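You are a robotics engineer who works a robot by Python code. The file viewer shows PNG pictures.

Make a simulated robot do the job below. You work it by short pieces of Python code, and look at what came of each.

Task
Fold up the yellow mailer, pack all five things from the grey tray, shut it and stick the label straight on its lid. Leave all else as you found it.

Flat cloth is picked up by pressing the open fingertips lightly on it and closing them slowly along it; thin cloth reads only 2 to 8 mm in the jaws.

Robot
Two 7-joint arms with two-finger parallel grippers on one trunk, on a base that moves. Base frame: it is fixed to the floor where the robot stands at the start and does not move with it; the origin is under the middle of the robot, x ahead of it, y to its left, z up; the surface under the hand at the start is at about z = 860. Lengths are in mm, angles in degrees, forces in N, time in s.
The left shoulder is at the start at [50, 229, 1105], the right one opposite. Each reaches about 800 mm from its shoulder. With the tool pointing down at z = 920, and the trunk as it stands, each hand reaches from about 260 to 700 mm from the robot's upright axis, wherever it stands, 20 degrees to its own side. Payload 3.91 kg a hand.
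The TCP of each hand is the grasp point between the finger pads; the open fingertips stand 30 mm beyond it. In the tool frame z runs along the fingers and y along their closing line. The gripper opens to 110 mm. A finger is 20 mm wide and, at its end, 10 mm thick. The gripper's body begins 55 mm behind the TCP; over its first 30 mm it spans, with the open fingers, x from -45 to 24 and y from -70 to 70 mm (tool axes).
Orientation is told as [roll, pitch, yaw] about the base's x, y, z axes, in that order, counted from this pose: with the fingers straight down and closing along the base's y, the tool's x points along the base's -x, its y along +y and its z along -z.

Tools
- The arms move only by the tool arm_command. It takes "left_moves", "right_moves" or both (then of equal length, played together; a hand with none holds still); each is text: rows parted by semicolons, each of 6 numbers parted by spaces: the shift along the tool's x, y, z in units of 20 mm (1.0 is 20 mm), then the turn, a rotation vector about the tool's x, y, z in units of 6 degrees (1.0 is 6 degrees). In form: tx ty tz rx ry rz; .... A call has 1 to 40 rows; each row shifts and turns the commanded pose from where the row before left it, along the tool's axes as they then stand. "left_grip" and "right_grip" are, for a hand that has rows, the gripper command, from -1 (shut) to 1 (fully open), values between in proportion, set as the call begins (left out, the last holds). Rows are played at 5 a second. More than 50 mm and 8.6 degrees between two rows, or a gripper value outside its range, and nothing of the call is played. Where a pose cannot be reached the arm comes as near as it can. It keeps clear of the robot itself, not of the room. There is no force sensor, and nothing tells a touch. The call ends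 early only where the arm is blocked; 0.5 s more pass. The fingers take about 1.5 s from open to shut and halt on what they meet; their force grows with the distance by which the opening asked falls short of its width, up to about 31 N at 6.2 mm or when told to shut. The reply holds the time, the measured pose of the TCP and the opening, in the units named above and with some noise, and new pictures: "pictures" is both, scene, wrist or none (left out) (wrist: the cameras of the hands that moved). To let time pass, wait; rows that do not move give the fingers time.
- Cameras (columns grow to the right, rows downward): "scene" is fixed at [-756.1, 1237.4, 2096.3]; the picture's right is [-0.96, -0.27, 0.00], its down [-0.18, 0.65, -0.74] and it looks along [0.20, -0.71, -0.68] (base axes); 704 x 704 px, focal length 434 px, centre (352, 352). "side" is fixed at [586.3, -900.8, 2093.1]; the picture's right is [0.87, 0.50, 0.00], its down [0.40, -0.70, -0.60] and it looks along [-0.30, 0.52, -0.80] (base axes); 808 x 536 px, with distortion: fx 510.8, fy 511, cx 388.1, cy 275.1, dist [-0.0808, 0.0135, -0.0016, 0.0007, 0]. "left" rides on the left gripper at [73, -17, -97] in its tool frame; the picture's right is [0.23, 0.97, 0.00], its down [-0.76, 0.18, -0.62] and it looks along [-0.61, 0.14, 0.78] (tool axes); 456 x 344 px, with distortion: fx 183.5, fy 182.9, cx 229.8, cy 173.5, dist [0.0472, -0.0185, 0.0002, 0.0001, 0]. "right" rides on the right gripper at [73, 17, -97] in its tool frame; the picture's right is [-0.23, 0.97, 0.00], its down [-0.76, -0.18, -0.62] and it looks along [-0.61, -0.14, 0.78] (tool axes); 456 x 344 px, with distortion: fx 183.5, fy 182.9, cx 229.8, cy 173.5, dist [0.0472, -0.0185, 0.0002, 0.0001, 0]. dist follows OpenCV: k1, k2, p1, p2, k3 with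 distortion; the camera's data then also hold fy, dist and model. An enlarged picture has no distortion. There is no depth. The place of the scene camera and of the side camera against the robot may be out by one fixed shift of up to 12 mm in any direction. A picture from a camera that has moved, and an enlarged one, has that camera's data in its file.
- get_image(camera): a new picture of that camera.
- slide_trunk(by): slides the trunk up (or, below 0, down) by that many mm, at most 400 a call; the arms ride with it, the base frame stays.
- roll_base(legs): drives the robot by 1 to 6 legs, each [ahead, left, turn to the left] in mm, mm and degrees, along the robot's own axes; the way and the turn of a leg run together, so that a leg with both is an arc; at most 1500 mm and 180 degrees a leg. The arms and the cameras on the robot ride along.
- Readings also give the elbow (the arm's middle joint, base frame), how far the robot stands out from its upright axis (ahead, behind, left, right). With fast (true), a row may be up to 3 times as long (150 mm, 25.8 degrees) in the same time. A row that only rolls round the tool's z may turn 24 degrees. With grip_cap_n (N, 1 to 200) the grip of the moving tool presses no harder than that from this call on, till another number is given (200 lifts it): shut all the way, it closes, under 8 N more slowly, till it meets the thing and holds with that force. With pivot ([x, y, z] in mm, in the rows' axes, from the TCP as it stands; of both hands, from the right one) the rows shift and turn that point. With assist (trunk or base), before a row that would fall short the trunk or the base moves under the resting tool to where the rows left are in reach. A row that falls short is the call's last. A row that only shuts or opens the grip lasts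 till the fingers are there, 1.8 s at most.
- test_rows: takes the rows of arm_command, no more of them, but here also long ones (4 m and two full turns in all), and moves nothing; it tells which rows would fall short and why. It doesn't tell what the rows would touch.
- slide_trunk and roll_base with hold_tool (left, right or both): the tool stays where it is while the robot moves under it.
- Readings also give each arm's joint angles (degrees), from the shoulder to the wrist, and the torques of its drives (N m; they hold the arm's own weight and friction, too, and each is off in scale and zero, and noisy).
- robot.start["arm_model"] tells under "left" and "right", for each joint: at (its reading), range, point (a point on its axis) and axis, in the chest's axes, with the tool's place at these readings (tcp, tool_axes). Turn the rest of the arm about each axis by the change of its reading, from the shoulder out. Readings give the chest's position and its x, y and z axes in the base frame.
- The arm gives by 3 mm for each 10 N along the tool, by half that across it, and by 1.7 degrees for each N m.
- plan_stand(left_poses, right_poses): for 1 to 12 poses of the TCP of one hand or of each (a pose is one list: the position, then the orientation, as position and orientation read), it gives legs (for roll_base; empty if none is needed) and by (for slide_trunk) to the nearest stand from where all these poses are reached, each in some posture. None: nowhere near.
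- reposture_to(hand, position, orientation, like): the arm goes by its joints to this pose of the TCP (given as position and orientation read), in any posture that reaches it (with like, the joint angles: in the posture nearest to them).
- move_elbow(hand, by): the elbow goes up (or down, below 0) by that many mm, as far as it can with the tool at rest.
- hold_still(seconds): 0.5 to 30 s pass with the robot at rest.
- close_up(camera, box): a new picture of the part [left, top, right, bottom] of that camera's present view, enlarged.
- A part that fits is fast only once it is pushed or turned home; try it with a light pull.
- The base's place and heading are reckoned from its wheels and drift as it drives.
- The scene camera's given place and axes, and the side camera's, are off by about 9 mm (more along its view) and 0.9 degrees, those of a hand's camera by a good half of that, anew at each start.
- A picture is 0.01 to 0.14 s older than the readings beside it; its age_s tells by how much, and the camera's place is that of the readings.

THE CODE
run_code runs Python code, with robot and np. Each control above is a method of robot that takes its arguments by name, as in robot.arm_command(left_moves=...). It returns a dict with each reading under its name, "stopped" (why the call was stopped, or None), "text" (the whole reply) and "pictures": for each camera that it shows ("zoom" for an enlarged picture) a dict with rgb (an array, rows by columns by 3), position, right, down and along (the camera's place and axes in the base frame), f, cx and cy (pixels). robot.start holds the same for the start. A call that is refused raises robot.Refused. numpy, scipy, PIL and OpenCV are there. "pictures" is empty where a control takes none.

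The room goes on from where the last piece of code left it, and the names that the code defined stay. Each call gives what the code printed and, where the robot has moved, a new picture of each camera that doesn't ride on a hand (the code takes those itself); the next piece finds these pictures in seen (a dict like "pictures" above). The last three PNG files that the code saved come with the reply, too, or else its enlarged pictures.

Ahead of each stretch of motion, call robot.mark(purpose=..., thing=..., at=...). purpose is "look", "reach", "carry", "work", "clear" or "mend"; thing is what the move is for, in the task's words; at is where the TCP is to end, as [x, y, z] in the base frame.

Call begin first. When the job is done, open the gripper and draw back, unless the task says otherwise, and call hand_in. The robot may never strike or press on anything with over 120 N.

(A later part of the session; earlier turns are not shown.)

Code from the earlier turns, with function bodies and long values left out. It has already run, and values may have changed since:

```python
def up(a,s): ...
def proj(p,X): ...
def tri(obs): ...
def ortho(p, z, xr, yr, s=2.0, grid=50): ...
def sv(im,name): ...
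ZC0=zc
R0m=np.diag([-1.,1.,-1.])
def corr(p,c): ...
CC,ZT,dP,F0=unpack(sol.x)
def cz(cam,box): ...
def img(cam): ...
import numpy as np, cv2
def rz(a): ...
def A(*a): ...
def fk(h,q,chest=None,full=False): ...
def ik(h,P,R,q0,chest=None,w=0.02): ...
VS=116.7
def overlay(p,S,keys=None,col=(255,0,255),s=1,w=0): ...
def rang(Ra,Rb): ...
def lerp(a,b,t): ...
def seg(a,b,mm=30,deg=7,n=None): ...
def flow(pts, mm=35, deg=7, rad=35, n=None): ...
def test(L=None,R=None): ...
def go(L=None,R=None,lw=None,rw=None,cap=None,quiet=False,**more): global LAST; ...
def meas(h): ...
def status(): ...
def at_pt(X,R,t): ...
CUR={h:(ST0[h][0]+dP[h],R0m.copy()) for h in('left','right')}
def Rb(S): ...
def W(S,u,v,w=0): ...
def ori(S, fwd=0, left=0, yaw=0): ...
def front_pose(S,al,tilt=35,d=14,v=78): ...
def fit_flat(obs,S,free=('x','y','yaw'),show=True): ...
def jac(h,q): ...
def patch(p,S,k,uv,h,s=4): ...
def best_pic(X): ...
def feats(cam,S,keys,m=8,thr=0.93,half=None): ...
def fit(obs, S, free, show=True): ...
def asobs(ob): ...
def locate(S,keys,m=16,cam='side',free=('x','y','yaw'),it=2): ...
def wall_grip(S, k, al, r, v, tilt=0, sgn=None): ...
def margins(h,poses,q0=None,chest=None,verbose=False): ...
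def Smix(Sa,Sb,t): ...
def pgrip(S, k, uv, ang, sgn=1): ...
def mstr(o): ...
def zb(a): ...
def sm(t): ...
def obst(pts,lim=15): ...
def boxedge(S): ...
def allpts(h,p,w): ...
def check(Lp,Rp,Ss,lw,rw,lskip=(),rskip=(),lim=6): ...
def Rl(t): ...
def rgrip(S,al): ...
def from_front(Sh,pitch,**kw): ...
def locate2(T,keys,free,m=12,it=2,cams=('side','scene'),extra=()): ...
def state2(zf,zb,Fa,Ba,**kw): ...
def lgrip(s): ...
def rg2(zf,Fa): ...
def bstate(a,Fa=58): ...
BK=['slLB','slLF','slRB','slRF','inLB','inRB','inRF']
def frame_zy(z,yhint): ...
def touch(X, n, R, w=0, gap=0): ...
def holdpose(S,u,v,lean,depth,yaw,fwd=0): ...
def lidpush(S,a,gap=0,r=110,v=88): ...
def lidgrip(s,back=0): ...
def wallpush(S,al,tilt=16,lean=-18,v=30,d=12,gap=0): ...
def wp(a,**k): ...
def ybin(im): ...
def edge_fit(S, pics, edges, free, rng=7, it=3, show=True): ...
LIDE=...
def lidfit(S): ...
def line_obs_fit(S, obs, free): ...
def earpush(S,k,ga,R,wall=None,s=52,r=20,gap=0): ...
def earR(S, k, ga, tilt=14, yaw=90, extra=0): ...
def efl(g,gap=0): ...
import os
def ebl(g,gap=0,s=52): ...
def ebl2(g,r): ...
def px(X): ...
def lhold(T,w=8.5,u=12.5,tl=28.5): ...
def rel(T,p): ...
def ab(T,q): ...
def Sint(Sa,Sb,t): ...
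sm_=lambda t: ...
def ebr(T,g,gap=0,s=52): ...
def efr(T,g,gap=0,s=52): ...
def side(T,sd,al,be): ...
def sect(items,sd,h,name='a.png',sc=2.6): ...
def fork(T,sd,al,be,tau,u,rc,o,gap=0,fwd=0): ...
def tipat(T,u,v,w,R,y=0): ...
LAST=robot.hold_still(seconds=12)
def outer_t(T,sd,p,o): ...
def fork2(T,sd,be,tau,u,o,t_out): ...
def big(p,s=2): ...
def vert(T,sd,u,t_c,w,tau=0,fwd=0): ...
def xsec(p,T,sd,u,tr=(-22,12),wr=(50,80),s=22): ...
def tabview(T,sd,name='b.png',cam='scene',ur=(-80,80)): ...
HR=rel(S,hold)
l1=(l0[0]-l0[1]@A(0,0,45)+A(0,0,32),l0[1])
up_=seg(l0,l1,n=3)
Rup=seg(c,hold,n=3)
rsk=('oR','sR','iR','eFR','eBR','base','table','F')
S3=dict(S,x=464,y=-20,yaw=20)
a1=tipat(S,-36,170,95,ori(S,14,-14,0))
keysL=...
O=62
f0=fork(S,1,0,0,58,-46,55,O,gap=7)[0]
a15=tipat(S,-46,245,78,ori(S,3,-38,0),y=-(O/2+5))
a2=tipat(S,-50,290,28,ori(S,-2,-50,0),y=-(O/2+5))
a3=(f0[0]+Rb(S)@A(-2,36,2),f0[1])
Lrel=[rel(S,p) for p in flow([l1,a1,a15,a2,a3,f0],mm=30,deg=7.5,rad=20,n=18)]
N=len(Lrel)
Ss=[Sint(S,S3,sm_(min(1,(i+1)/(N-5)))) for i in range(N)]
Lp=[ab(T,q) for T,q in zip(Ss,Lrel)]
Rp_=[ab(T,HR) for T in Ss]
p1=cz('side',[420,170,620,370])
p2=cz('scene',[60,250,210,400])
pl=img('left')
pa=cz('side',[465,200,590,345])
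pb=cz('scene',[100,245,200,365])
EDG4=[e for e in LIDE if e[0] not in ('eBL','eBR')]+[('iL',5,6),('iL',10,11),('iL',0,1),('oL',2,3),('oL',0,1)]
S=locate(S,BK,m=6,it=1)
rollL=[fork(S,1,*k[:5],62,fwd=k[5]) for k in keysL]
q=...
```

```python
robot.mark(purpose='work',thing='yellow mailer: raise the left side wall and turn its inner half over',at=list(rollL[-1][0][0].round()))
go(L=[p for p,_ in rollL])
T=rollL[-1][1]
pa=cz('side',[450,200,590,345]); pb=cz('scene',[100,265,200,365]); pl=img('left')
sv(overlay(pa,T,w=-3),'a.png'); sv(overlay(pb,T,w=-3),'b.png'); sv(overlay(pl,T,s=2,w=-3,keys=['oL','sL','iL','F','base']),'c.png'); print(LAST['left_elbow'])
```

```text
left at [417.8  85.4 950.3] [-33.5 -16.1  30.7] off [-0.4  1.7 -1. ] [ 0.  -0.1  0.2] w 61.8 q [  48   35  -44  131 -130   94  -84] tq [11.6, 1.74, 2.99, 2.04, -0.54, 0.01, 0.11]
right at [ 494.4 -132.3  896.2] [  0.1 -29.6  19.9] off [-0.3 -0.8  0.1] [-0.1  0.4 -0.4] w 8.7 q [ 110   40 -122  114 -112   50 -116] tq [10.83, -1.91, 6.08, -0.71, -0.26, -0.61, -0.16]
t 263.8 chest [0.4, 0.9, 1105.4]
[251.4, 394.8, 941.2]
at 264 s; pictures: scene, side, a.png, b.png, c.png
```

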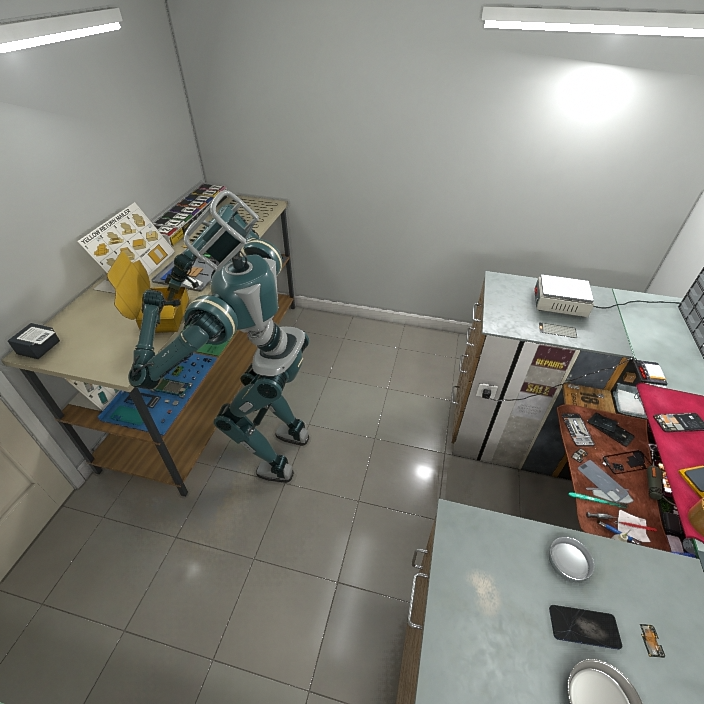

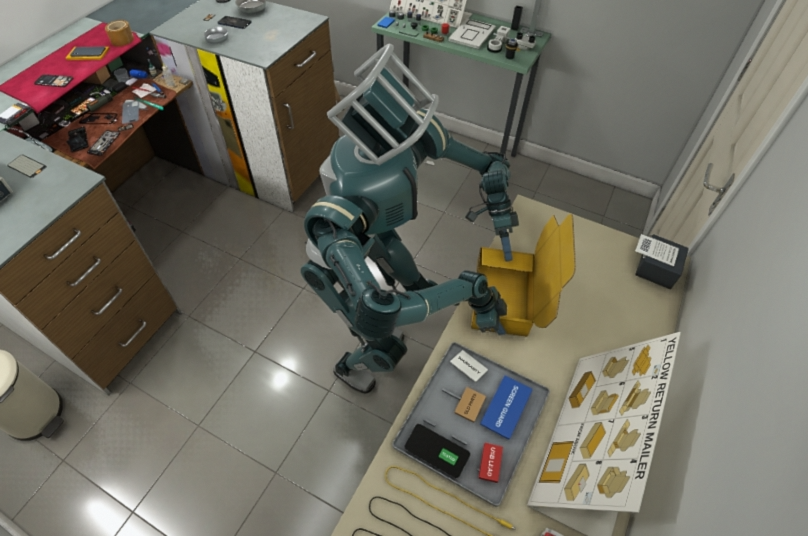

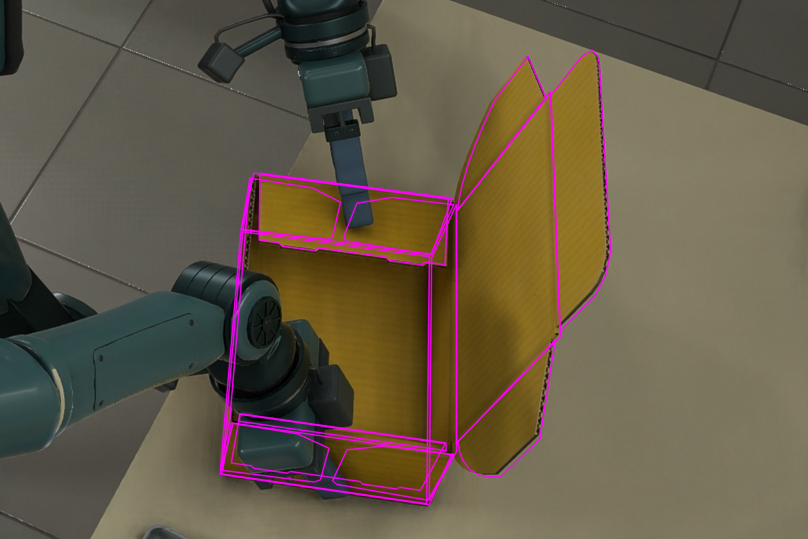

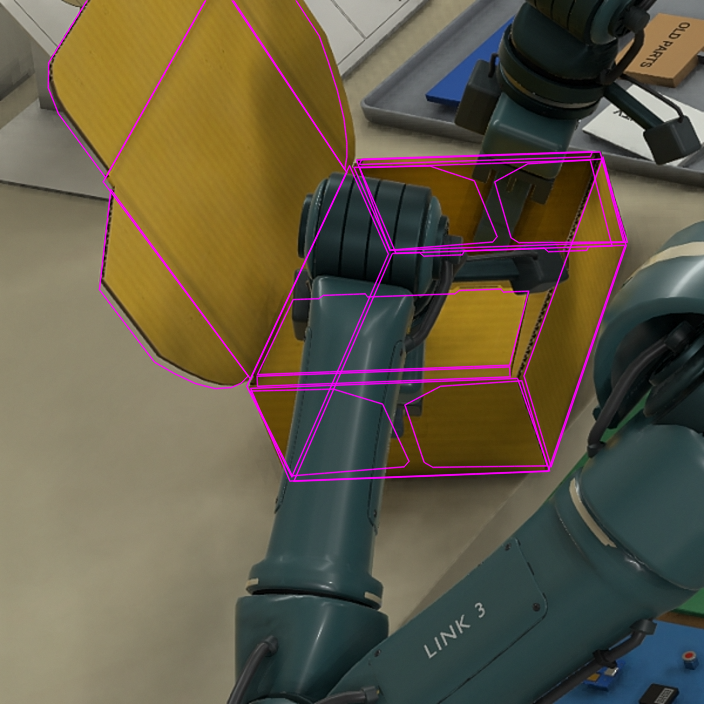

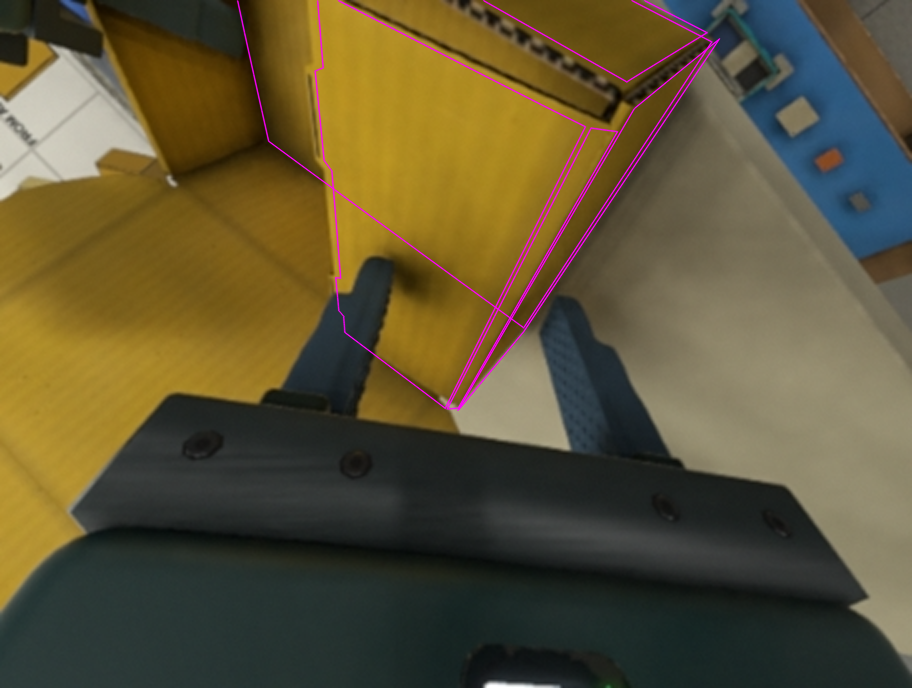

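```python
def fork2(T,sd,be,tau,u,o,t_out,fwd=0):
    lo,hi=25,66
    for i in range(14):
        rc=(lo+hi)/2; p,T2=fork(T,sd,90,be,tau,u,rc,o,fwd=fwd)
        if outer_t(T,sd,p,o)>t_out: lo=rc
        else: hi=rc
    return p,T2,rc
U=4
st=[fork2(S,1,be,tau,U,47,t,fwd=f) for be,tau,t,f in ((95,25,2.5,20),(103,18,2,20),(110,11,2,21),(116,5,2,21),(122,1,3,21))]
l=(st[-1][0][0]+st[-1][0][1]@A(0,0,30)-W(S,0,0))@Rb(S); tc=l[1]-VS; print([round(x[2],1) for x in st],l,tc)
c2=[x[0] for x in st]+[vert(S,1,U,tc+3,l[2]-6.5,1,21),vert(S,1,U,tc+6.5,l[2]-13,1,21)]
c3=[vert(S,1,U,tc+7.5,34,1,21),vert(S,1,U,-11.5,26,1.5,21),vert(S,1,U,-10.5,17,2,21),vert(S,1,U,-10,7.5,2,21)]
c4=[vert(S,1,U,t,7.5,ta,21) for t,ta in ((-8,2),(-6,2),(-4.5,1.3),(-3.5,0.6),(-3,0),(-3,0))]
c5=[vert(S,1,U,-3,w,0,f) for w,f in ((7.5,24),(6,27),(3,30),(-3,31),(-8,31))]
check(c2,None,[x[1] for x in st],47,9,lskip=('iL','oL','sL','eFL','eBL'),rskip=rsk,lim=8)
check(c3,None,side(S,1,90,165),33,9,lskip=('iL',),rskip=rsk,lim=4)
print(mstr(margins('left',c2+c3+c4+c5)))
r=test(L=c2+c3+c4+c5)
```

```text
[38.3, 41.2, 43.6, 45.9, 47.0] [ 4.   96.26 54.44] -20.435834017001298
0 [('l', [('f+', 'oL', 2.0)], [])]
1 [('l', [('f+', 'oL', 3.4)], [])]
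0/j6:12 0/j6:6 0/j6:1 0/j6:1 0/j6:1 0/j6:1 0/j6:2 0/j6:3 0/j6:4 0/j6:5 0/j6:6 0/j6:6 0/j6:6 0/j6:6 0/j6:5 0/j6:5 0/j6:5 0/j6:4 0/j6:4 0/j6:3 0/j6:4 0/j6:4 | [  67.   26.  -81.  122. -138.  110.  -75.]
every row is in reach
at 264 s; pictures: scene, side
```

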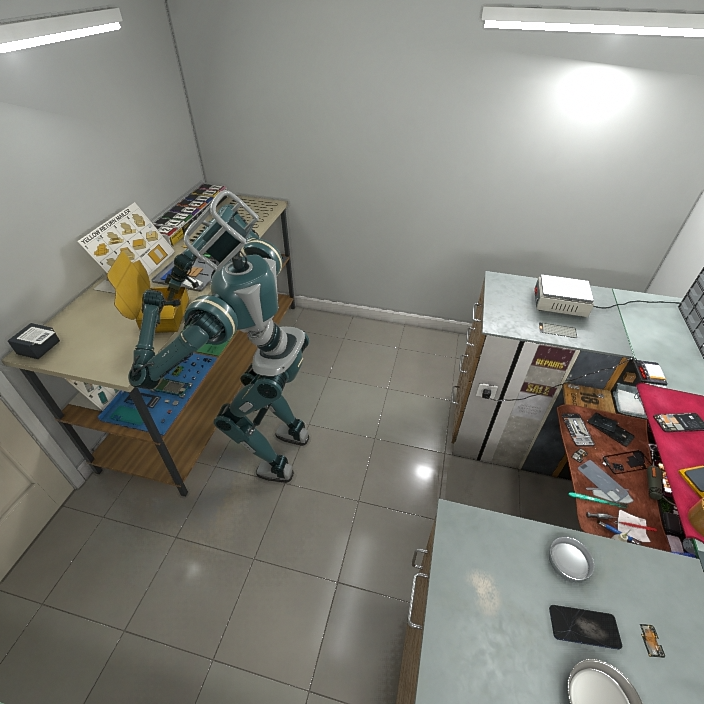

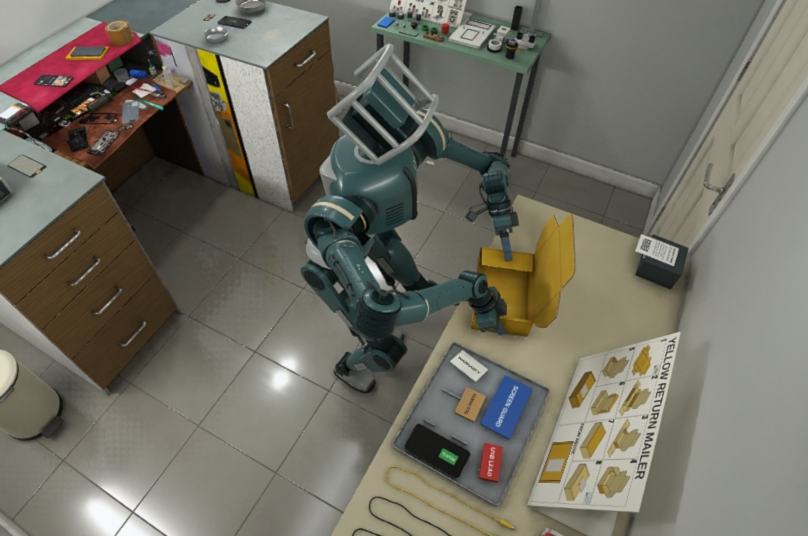

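```python
robot.mark(purpose='work',thing='yellow mailer: roll the left inner wall down and press it against the ears',at=list(c4[-1][0].round()))
go(L=c2,lw=47)
go(L=c3,lw=33)
P,R=meas('left'); l=(P+R@A(0,0,30)-W(S,0,0))@Rb(S); print(l.round(1)); pl0=img('left')
if l[2]<12:
    go(L=c4,lw=0,cap=200)
P,R=meas('left'); print(((P+R@A(0,0,30)-W(S,0,0))@Rb(S)).round(1))
sv(up(pl0['rgb'],2),'a.png'); sv(up(img('left')['rgb'],2),'c.png'); sv(tabview(S,1,cam='side'),'b.png')
```

```text
left at [420.9  74.1 932.8] [ -1.5 -21.   20.8] off [0.1 0.4 1.3] [-0.4 -0.1  0.2] w 47.4 q [  76   25  -75  117 -118  108  -77] tq [12.63, 1.36, 3.75, 2.44, -0.15, 0.66, -0.05]
right at [ 494.2 -132.   896.3] [  0.1 -29.7  20.1] off [-0.5 -0.5  0.2] [-0.   0.3 -0.2] w 8.7 q [ 110   40 -122  114 -112   50 -116] tq [11.08, -0.98, 5.54, -1.57, -0.65, -0.09, -0.02]
t 265.7 chest [0.4, 0.8, 1104.9]
left at [418.2  76.3 900.9] [ -2.5 -21.2  21. ] off [-1.1 -1.6  3.3] [-0.2 -0.3  0. ] w 33.9 q [  78   28  -84  118 -120  100  -73] tq [10.76, 2.09, 2.81, 2.49, 0.41, 0.92, -0.01]
right at [ 493.9 -131.6  896.2] [  0.1 -29.6  20.2] off [-0.8 -0.1  0.1] [-0.1  0.4 -0.1] w 8.7 q [ 109   40 -122  114 -113   50 -116] tq [11.12, 0.45, 5.09, -1.73, -0.88, -0.05, -0.02]
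t 266.9 chest [-0.7, 0.7, 1107.3]
[  2.6 105.4  10.9]
left at [416.8  84.1 900.7] [ -0.3 -21.2  20.4] off [-0.4  0.6  3.1] [-0.2 -0.3  0.2] w 9.1 q [  79   28  -84  118 -119  101  -74] tq [11.27, 0.33, 2.34, 1.48, 0.67, 0.22, 0.05]
right at [ 494.2 -132.4  896.2] [  0.1 -29.4  20. ] off [-0.5 -0.9  0.1] [-0.1  0.6 -0.3] w 8.7 q [ 109   40 -122  114 -113   50 -116] tq [11.55, -2.3, 6.06, -0.93, -0.3, -0.49, -0.02]
t 268.2 chest [-0.8, 0.4, 1107.1]
[  3.9 114.3  10.6]
at 268 s; pictures: scene, side, a.png, c.png, b.png
```

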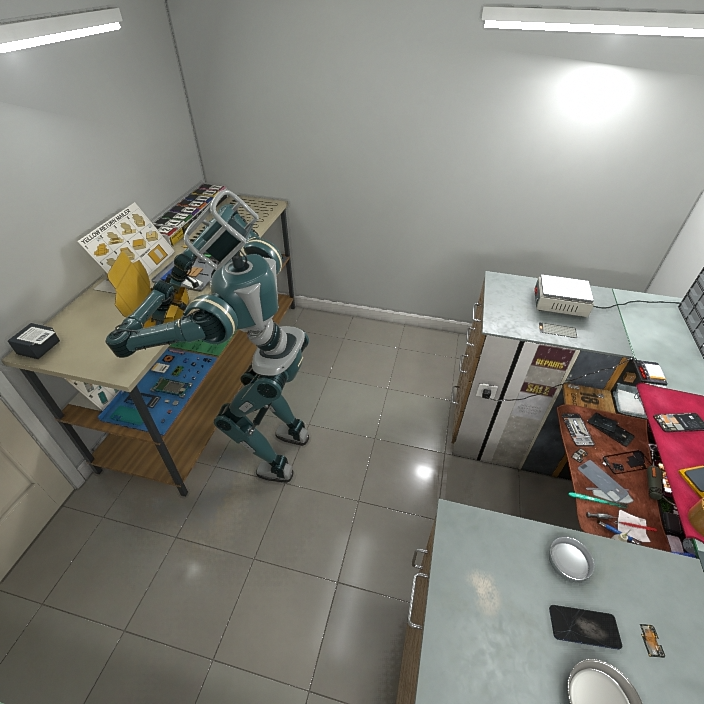

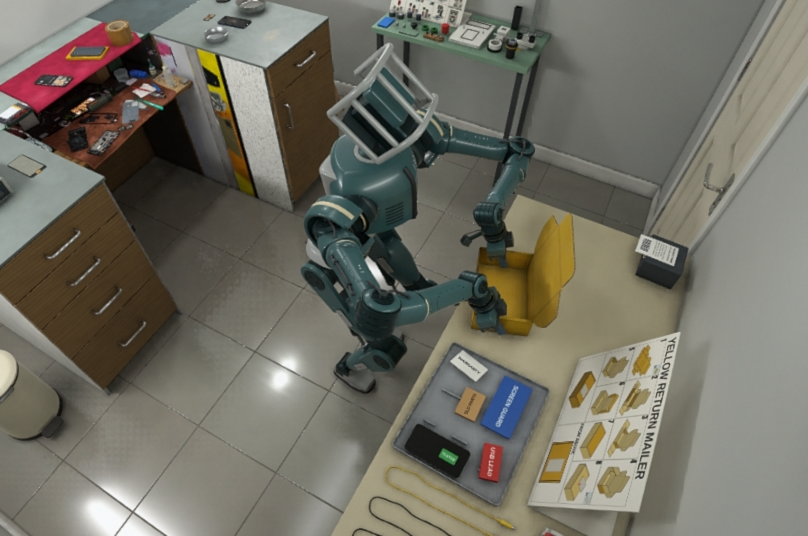

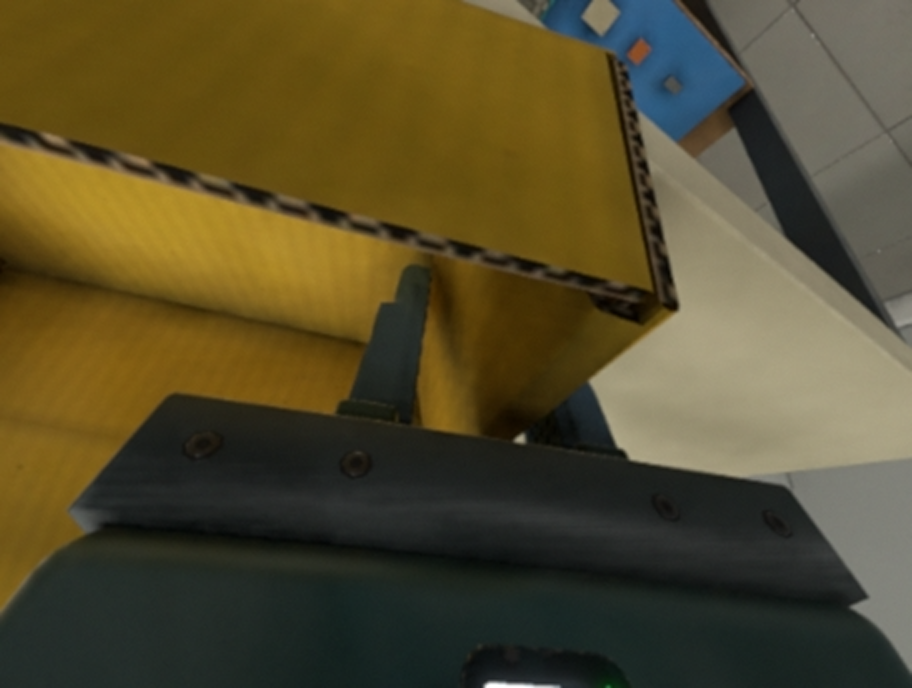

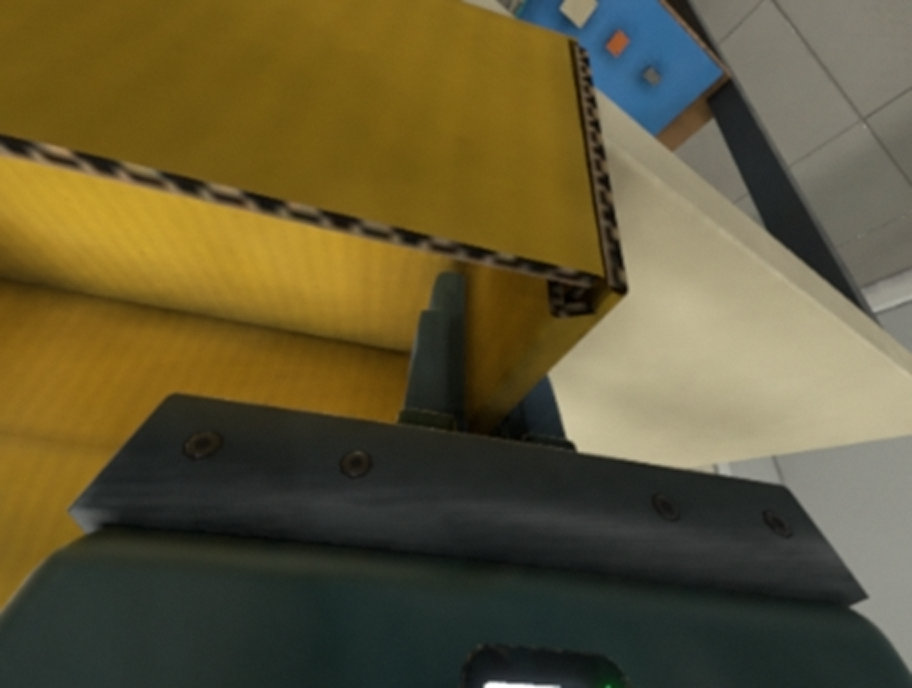

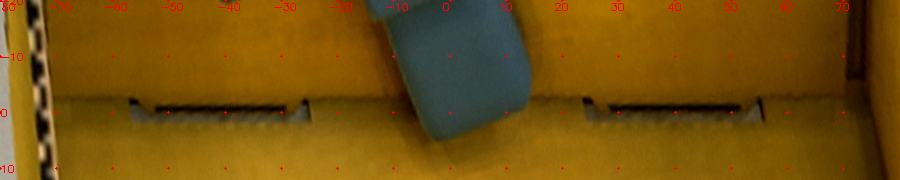

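```python
robot.mark(purpose='work',thing='yellow mailer: press the top of the left wall down until its tabs are home',at=list(vert(S,1,U,-3,8,0,31)[0].round()))
go(L=c5,lw=0,cap=10)
P,R=meas('left'); print(((P+R@A(0,0,30)-W(S,0,0))@Rb(S)).round(1))
sv(tabview(S,1,cam='side'),'b.png'); im=up(cz('left',[215,185,315,250])['rgb'],2); sv(np.clip(im*1.6,0,255).astype(np.uint8),'a.png')
```

```text
left at [414.7  82.  896.1] [ -0.3 -29.5  20.9] off [ 1.9  0.1 16.3] [-0.8  1.3  0.6] w 9.5 q [  83   27  -92  122 -125  101  -67] tq [-2.39, -2.69, -4.25, 3.9, 3.53, -2.66, 0.06]
right at [ 493.6 -132.4  896.7] [ -0.1 -29.7  20.5] off [-1.1 -0.9  0.6] [-0.2  0.3  0.1] w 8.7 q [ 110   40 -122  114 -112   50 -117] tq [11.85, -2.14, 6.5, -1.52, -0.34, -0.59, 0.14]
t 269.6 chest [-1.1, 0.6, 1104.8]
[  5.2 113.2   7.9]
at 270 s; pictures: scene, side, b.png, a.png
```

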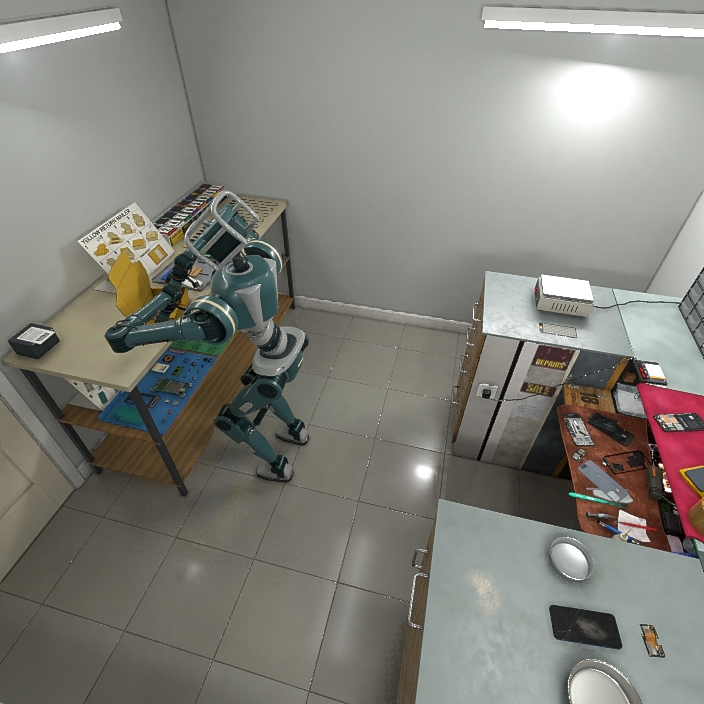

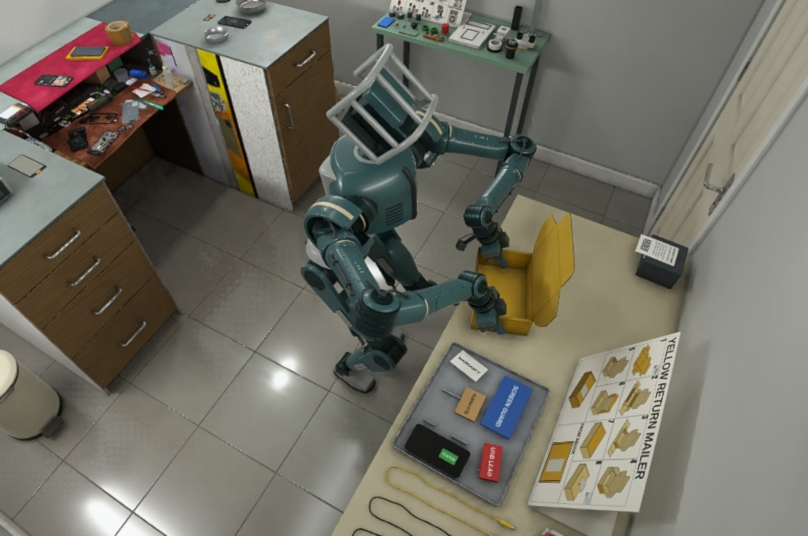

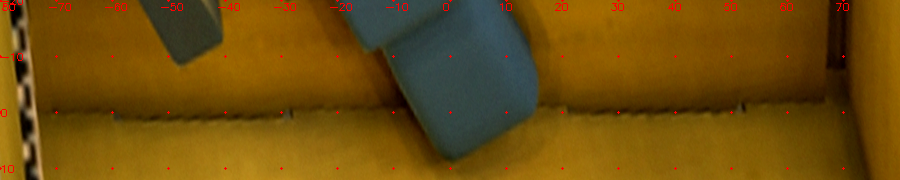

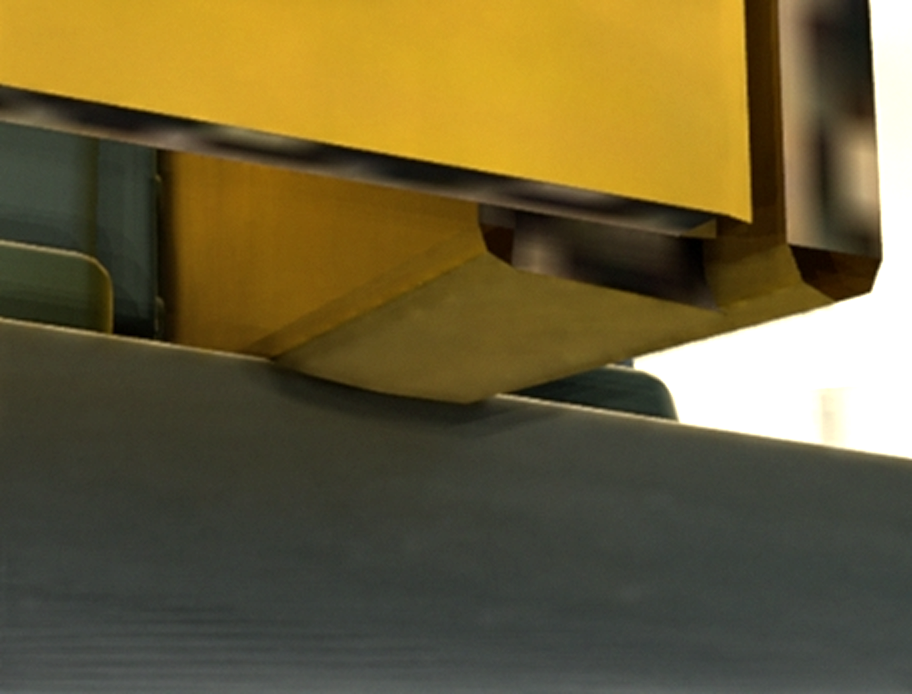

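```python
S=side(S,1,90,180)
t1=cz('side',[385,335,560,512]); sv(t1['rgb'],'a.png')
t2=cz('scene',[150,245,225,305]); sv(t2['rgb'],'b.png')
t3=cz('side',[395,410,480,485]); sv(t3['rgb'],'c.png')
```

```text
at 270 s; pictures: a.png, b.png, c.png
```

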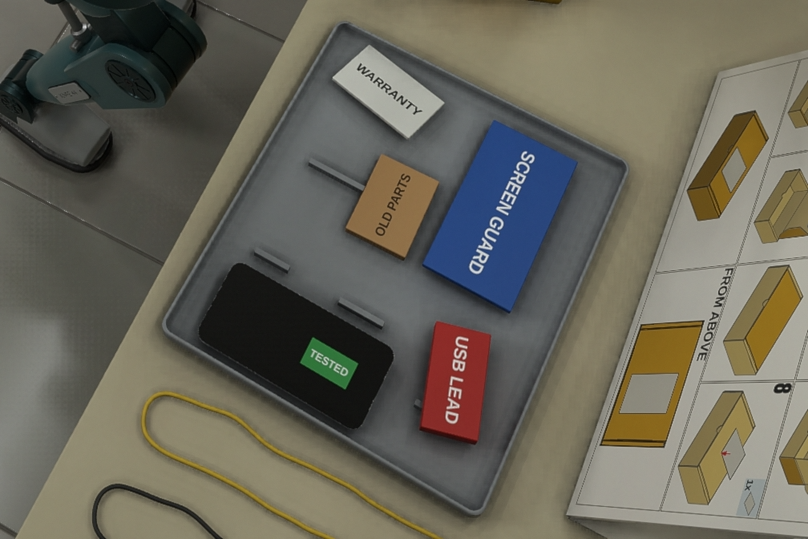

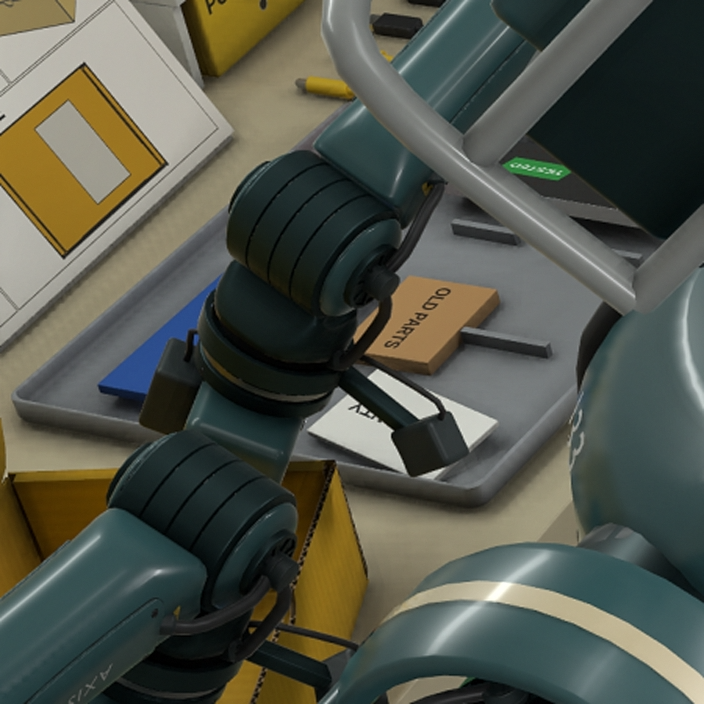

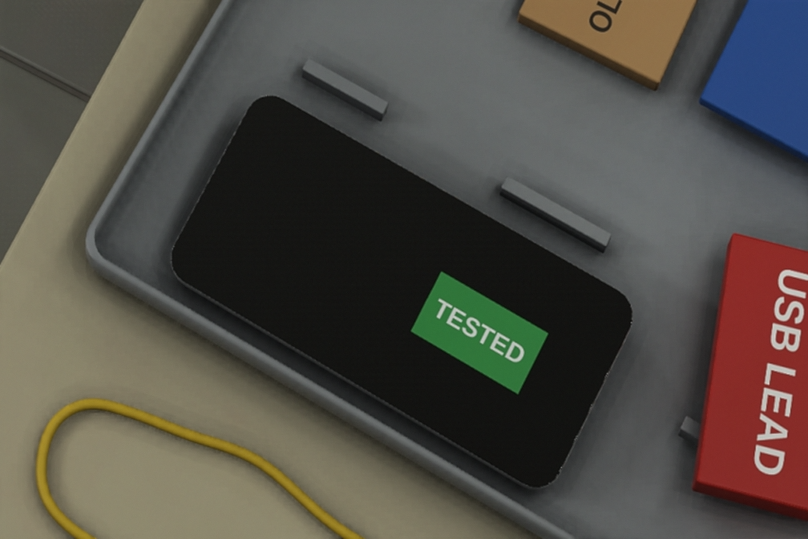

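```python
fs=sorted([f for f in os.listdir('.') if f.endswith('_zoom.png')],key=lambda f:int(f.split('_')[0])); print(len(fs),fs[:20],fs[-10:]); print(os.getcwd())
from PIL import Image
for f in fs[:40]:
    im=Image.open(f); print(f,im.size,{k:str(v)[:160] for k,v in im.info.items()})
```

```text
0 [] []
/workdir/runs/start0
at 270 s; pictures: none, as the robot has not moved
```

```python
cands=[]
for k,v in list(globals().items()):
    if isinstance(v,dict) and 'rgb' in v and 'position' in v:
        try:
            uv=proj(v,A(520,-380,875)); H,Wd=v['rgb'].shape[:2]
            if 0<uv[0]<Wd and 0<uv[1]<H: cands.append(k); print(k,v['rgb'].shape,np.round(v['position']),round(v['f']),uv.round())
        except Exception as e: pass
print(os.listdir('.'), os.listdir('..'))
```

```text
z (539, 808, 3) [ 586. -901. 2093.] 1294 [ 27. 228.]
R0 (344, 456, 3) [ 337.  -57. 1169.] 184 [ 97. 180.]
zc (704, 704, 3) [-756. 1237. 2096.] 1328 [610. 197.]
ZC0 (704, 704, 3) [-756. 1237. 2096.] 1328 [610. 197.]
S0 (536, 808, 3) [ 586. -901. 2093.] 511 [469. 409.]
C0 (704, 704, 3) [-756. 1237. 2096.] 434 [199. 277.]
tz (539, 808, 3) [ 588. -891. 2081.] 1474 [392. 229.]
TZ0 (539, 808, 3) [ 588. -891. 2081.] 1474 [392. 229.]
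pr (344, 456, 3) [341.  23. 989.] 184 [ 65. 297.]
t2 (704, 704, 3) [-753. 1232. 2080.] 4072 [434. 299.]
pb (704, 704, 3) [-753. 1232. 2080.] 3054 [678.  30.]
p2 (704, 704, 3) [-753. 1232. 2080.] 2036 [639.  91.]
pr0 (344, 456, 3) [ 340.   23. 1011.] 184 [ 71. 287.]
t1 (539, 808, 3) [ 588. -891. 2081.] 1497 [385. 217.]
['now.json', '.link', '.new', 'mosaic_side.png', 'a.png', '.mark', 'c.png', '.shown', 'lib.py', 'printed.txt', 'pics', 'b.png'] ['start0']
at 270 s; pictures: none, as the robot has not moved
```

```python
Z0=corr(ZC0,CC['scene'])
crop=np.array(Z0['rgb'])[100:300,500:704]; sv(up(crop,4),'a.png')
ta=cz('side',[450,342,520,425]); tb=cz('side',[472,368,540,490]); sv(ta['rgb'],'b.png'); sv(tb['rgb'],'c.png')
```

```text
at 270 s; pictures: a.png, b.png, c.png
```

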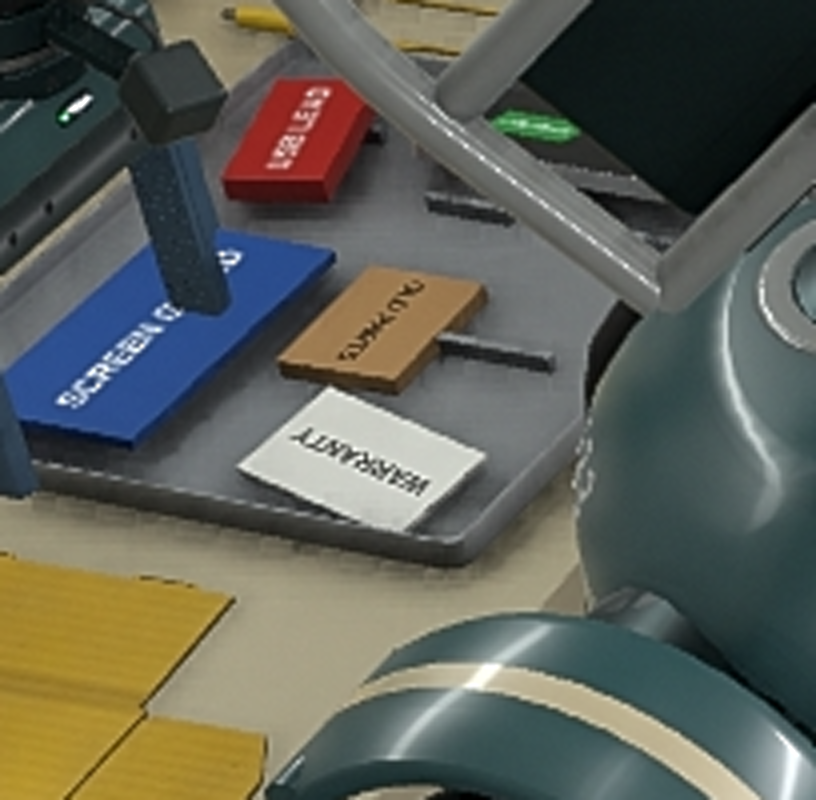

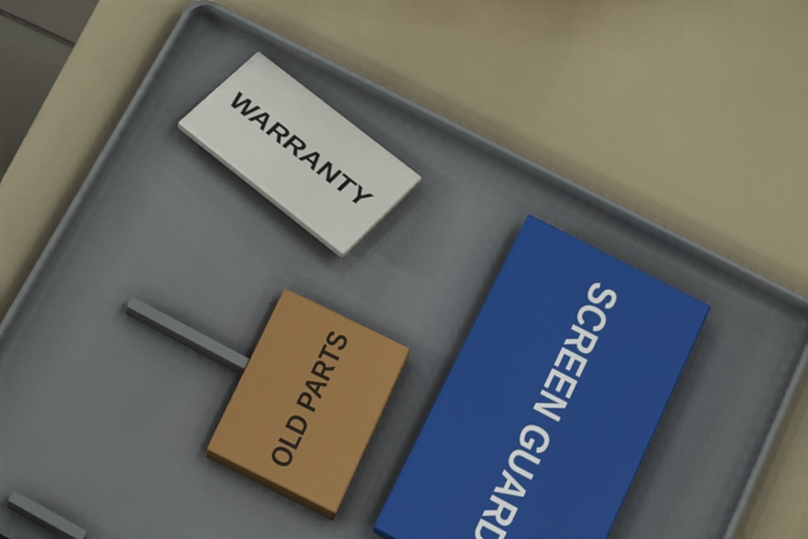

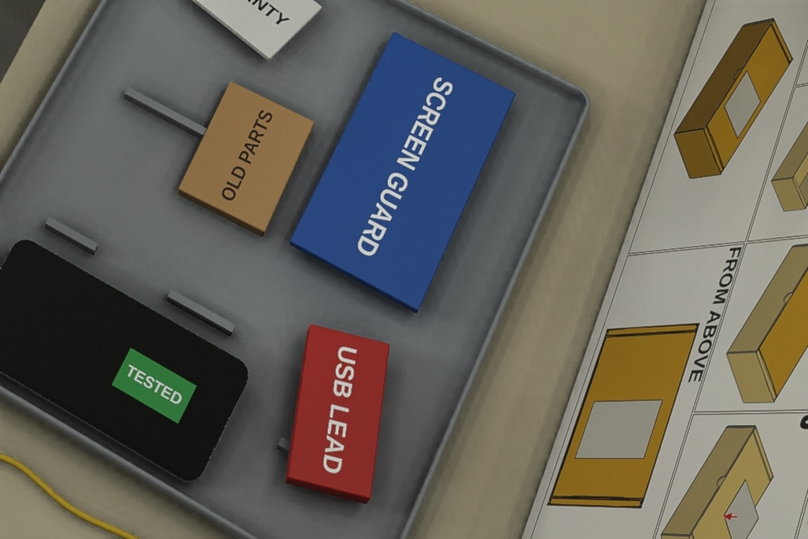

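```python
def zc0(x,y): return (Z0,A(500+x/4,100+y/4))
def T3(name,*obs):
    X,e=tri(obs); print(name,X.round(1),np.round(e,1)); return X
print('warranty')
w1=T3('far-right',(ta,A(342,253)),zc0(331,386)); w2=T3('far-left',(ta,A(421,177)),zc0(237,464),(t2,A(307,429))); w3=T3('near-right',(ta,A(178,123)),zc0(486,455),(t2,A(498,421)))
print('old parts')
o1=T3('near-left',(ta,A(285,289)),zc0(398,378),(t2,A(428,363))); o2=T3('far-left',(ta,A(408,349)),zc0(277,360)); o3=T3('far-right',(ta,A(334,512)),zc0(370,266),(t2,A(403,275))); o4=T3('near-right',(ta,A(208,449)),zc0(487,283),(t2,A(499,289)))
print('guard')
g1=T3('near-left',(tb,A(394,32)),zc0(131,438)); g2=T3('far-left',(tb,A(515,93)),(t2,A(97,385))); g4=T3('near-right',(tb,A(290,240)),zc0(336,250))
print('usb')
u1=T3('near-left',(tb,A(310,324)),zc0(326,183)); u2=T3('far-left',(tb,A(389,344)),zc0(223,177)); u3=T3('far-right',(tb,A(371,497)),zc0(279,79))
print('phone')
T3('sticker near-left',(t3,A(442,271)),(t2,A(556,183))); T3('sticker far-left',(t3,A(548,333)),(t2,A(502,168)));T3('sticker near-right',(t3,A(411,331)),(t2,A(572,171)))
print('ribs'); T3('rib A near end',(ta,A(128,302)),(t2,A(550,346))); T3('rib C far end',(t3,A(608,238)),(t2,A(452,222)))
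print('tray rim corner'); T3('far-left',(tb,A(586,95)),(t2,A(15,397)))
```

```text
warranty
far-right [ 507.9 -306.3  879.2] [0.1 0.1]
far-left [ 521.8 -255.8  871.1] [0.  0.3 0.3]
near-right [ 426.2 -285.1  875.5] [0.2 0.1 0.1]
old parts
near-left [ 493.6 -328.4  871.6] [0.6 1.  0.5]
far-left [ 546.8 -326.8  871.6] [0.3 0.3]
far-right [ 549.5 -400.8  871.8] [1.5 0.8 2.3]
near-right [ 495.4 -403.3  871.5] [0.6 0.2 0.3]
guard
near-left [ 566.1 -252.8  877.3] [0.1 0.1]
far-left [ 643.  -253.2  876.4] [0.2 0.2]
near-right [ 563.4 -400.9  876.7] [0.1 0.1]
usb
near-left [ 591.7 -440.9  880.8] [0.5 0.5]
far-left [ 633.7 -430.1  882.6] [0.3 0.3]
far-right [ 655.7 -509.2  882.1] [0.5 0.5]
phone
sticker near-left [ 512.6 -500.2  879.1] [0.5 0.5]
sticker far-left [ 550.5 -503.   880.7] [1.8 1.8]
sticker near-right [ 513.5 -521.1  875. ] [2.1 2.1]
ribs
rib A near end [ 442.  -363.3  869.8] [0.2 0.2]
rib C far end [ 556.3 -459.1  870.2] [0.5 0.5]
tray rim corner
far-left [ 679.6 -233.   874.8] [0.2 0.2]
at 270 s; pictures: none, as the robot has not moved
```

```python
t3=cz('side',[390,408,490,492])
sv(ortho(t3,877,(395,600),(-580,-445),s=4.5,grid=10),'a.png')
for n,px_ in (('phone corners',None),):
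    pass
t4=cz('side',[400,455,460,490]); sv(np.clip(t4['rgb'].astype(float)*1.8,0,255).astype(np.uint8),'b.png')
t5=cz('scene',[200,255,222,275]); sv(np.clip(t5['rgb'].astype(float)*1.5,0,255).astype(np.uint8),'c.png')
```

```text
at 270 s; pictures: a.png, b.png, c.png
```

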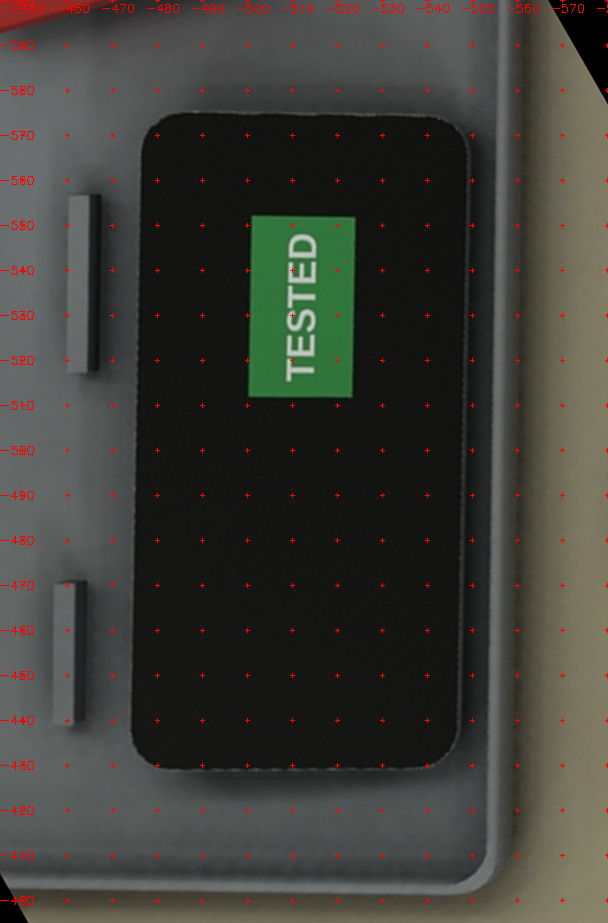

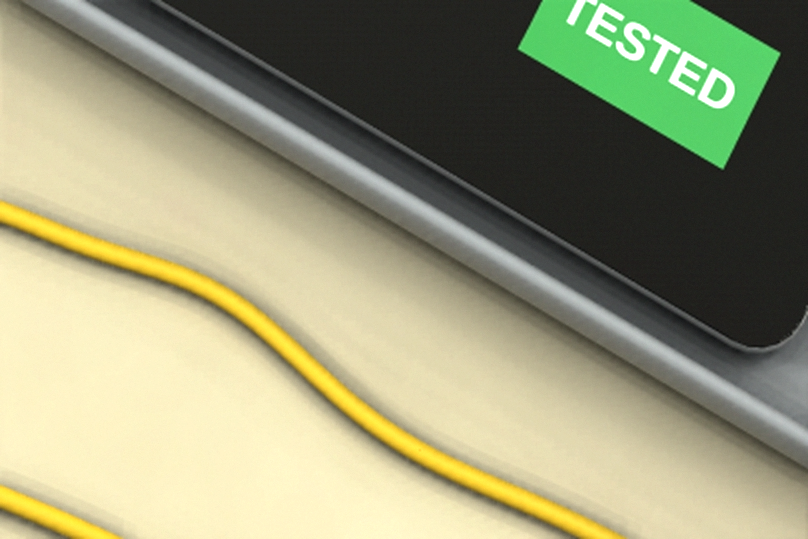

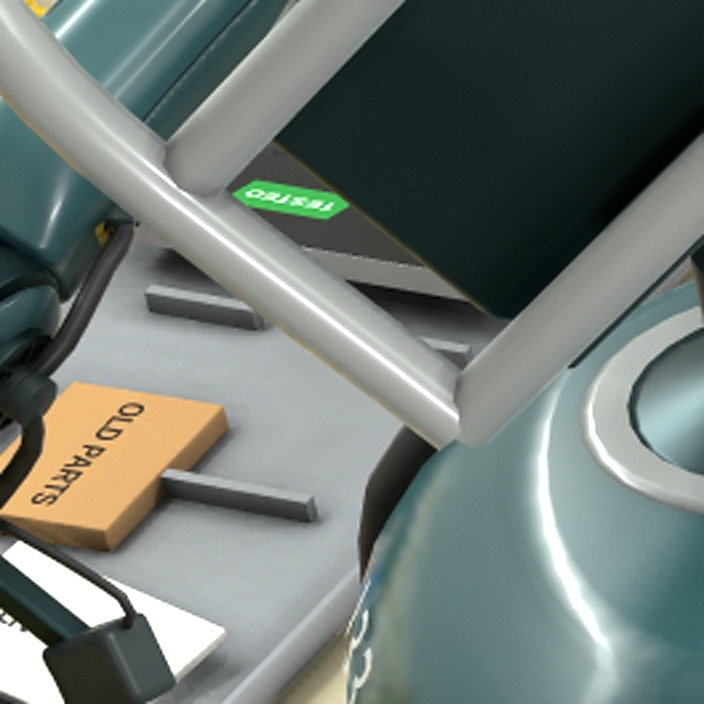

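```python
pa=cz('side',[465,200,590,345]); pb=cz('scene',[100,245,200,365])
EDG5=[e for e in LIDE if e[0] not in ('eBL','eBR')]+[('oR',3,0),('oL',3,0),('oR',2,3),('B',0,1)]
T=edge_fit(S,[pa,pb],EDG5,('x','y','yaw','B'),rng=6,it=3)
Pm,Rm=meas('left'); c=CUR['left']
hold=(A(c[0][0]+1.0,c[0][1],Pm[2]+1.0),lerp(c,(Pm,Rm),0.6)[1]); HL=rel(S,hold); print(HL[0], rel(T,(Pm,Rm))[0],rel(T,meas('right'))[0])
S4=dict(S,x=478,y=0,yaw=0)
r0=CUR['right']; r1=(r0[0]-r0[1]@A(0,0,40)+A(0,0,52),r0[1])
RPH=rz(-1.1)@R0m
pre=at_pt(A(497,-511,945),RPH,(0,0,30))
upR=seg(r0,r1,n=3)
trR=flow([r1,(A(470,-300,1000),lerp(r1,pre,0.55)[1]),pre],mm=38,deg=6,rad=60)
N=len(trR); Ss=[Sint(S,S4,sm_(min(1,(i+1)/(N-1)))) for i in range(N)]
Lp=seg(c,hold,n=3)+[ab(T_,HL) for T_ in Ss]; Rp_=upR+trR
lsk=('oL','sL','iL','eFL','eBL','base','table','F')
check(Lp,Rp_,[S]*3+Ss,9,40,lskip=lsk,lim=10); print(N)
print(mstr(margins('right',Rp_))); print(mstr(margins('left',Lp)))
r=test(L=Lp,R=Rp_)
```

```text
{'x': 460.7, 'y': -21.3, 'yaw': 20.7, 'B': 87.1} n 90 rms 0.98
[-10.51 113.36  35.  ] [ -6.59 112.93  34.  ] [  -8.5  -115.52   34.6 ]
10
0/j3:26 0/j4:25 0/j4:24 0/j4:26 0/j4:28 0/j3:27 0/j7:26 0/j7:21 0/j7:16 0/j7:11 0/j7:5 0/j7:1 15/j7:1 | [ 100.   66.  -93.   71.  -90.   96. -171.]
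0/j6:13 0/j6:13 0/j6:12 0/j6:13 0/j6:15 0/j6:17 0/j6:20 0/j4:22 0/j4:23 0/j4:24 0/j4:24 0/j4:25 0/j4:25 | [  85.   38.  -93.  119. -126.   83.  -96.]
right hand would fall short: row 13 (row 13: joint 7 at its end (1 is at the shoulder); short by 32.0 mm and 2.0 degrees; another posture of the arm reaches the last pose; with assist the robot looks for a place from which the rows are in reach)
at 270 s; pictures: scene, side, 1001_zoom.png, 1002_zoom.png
```

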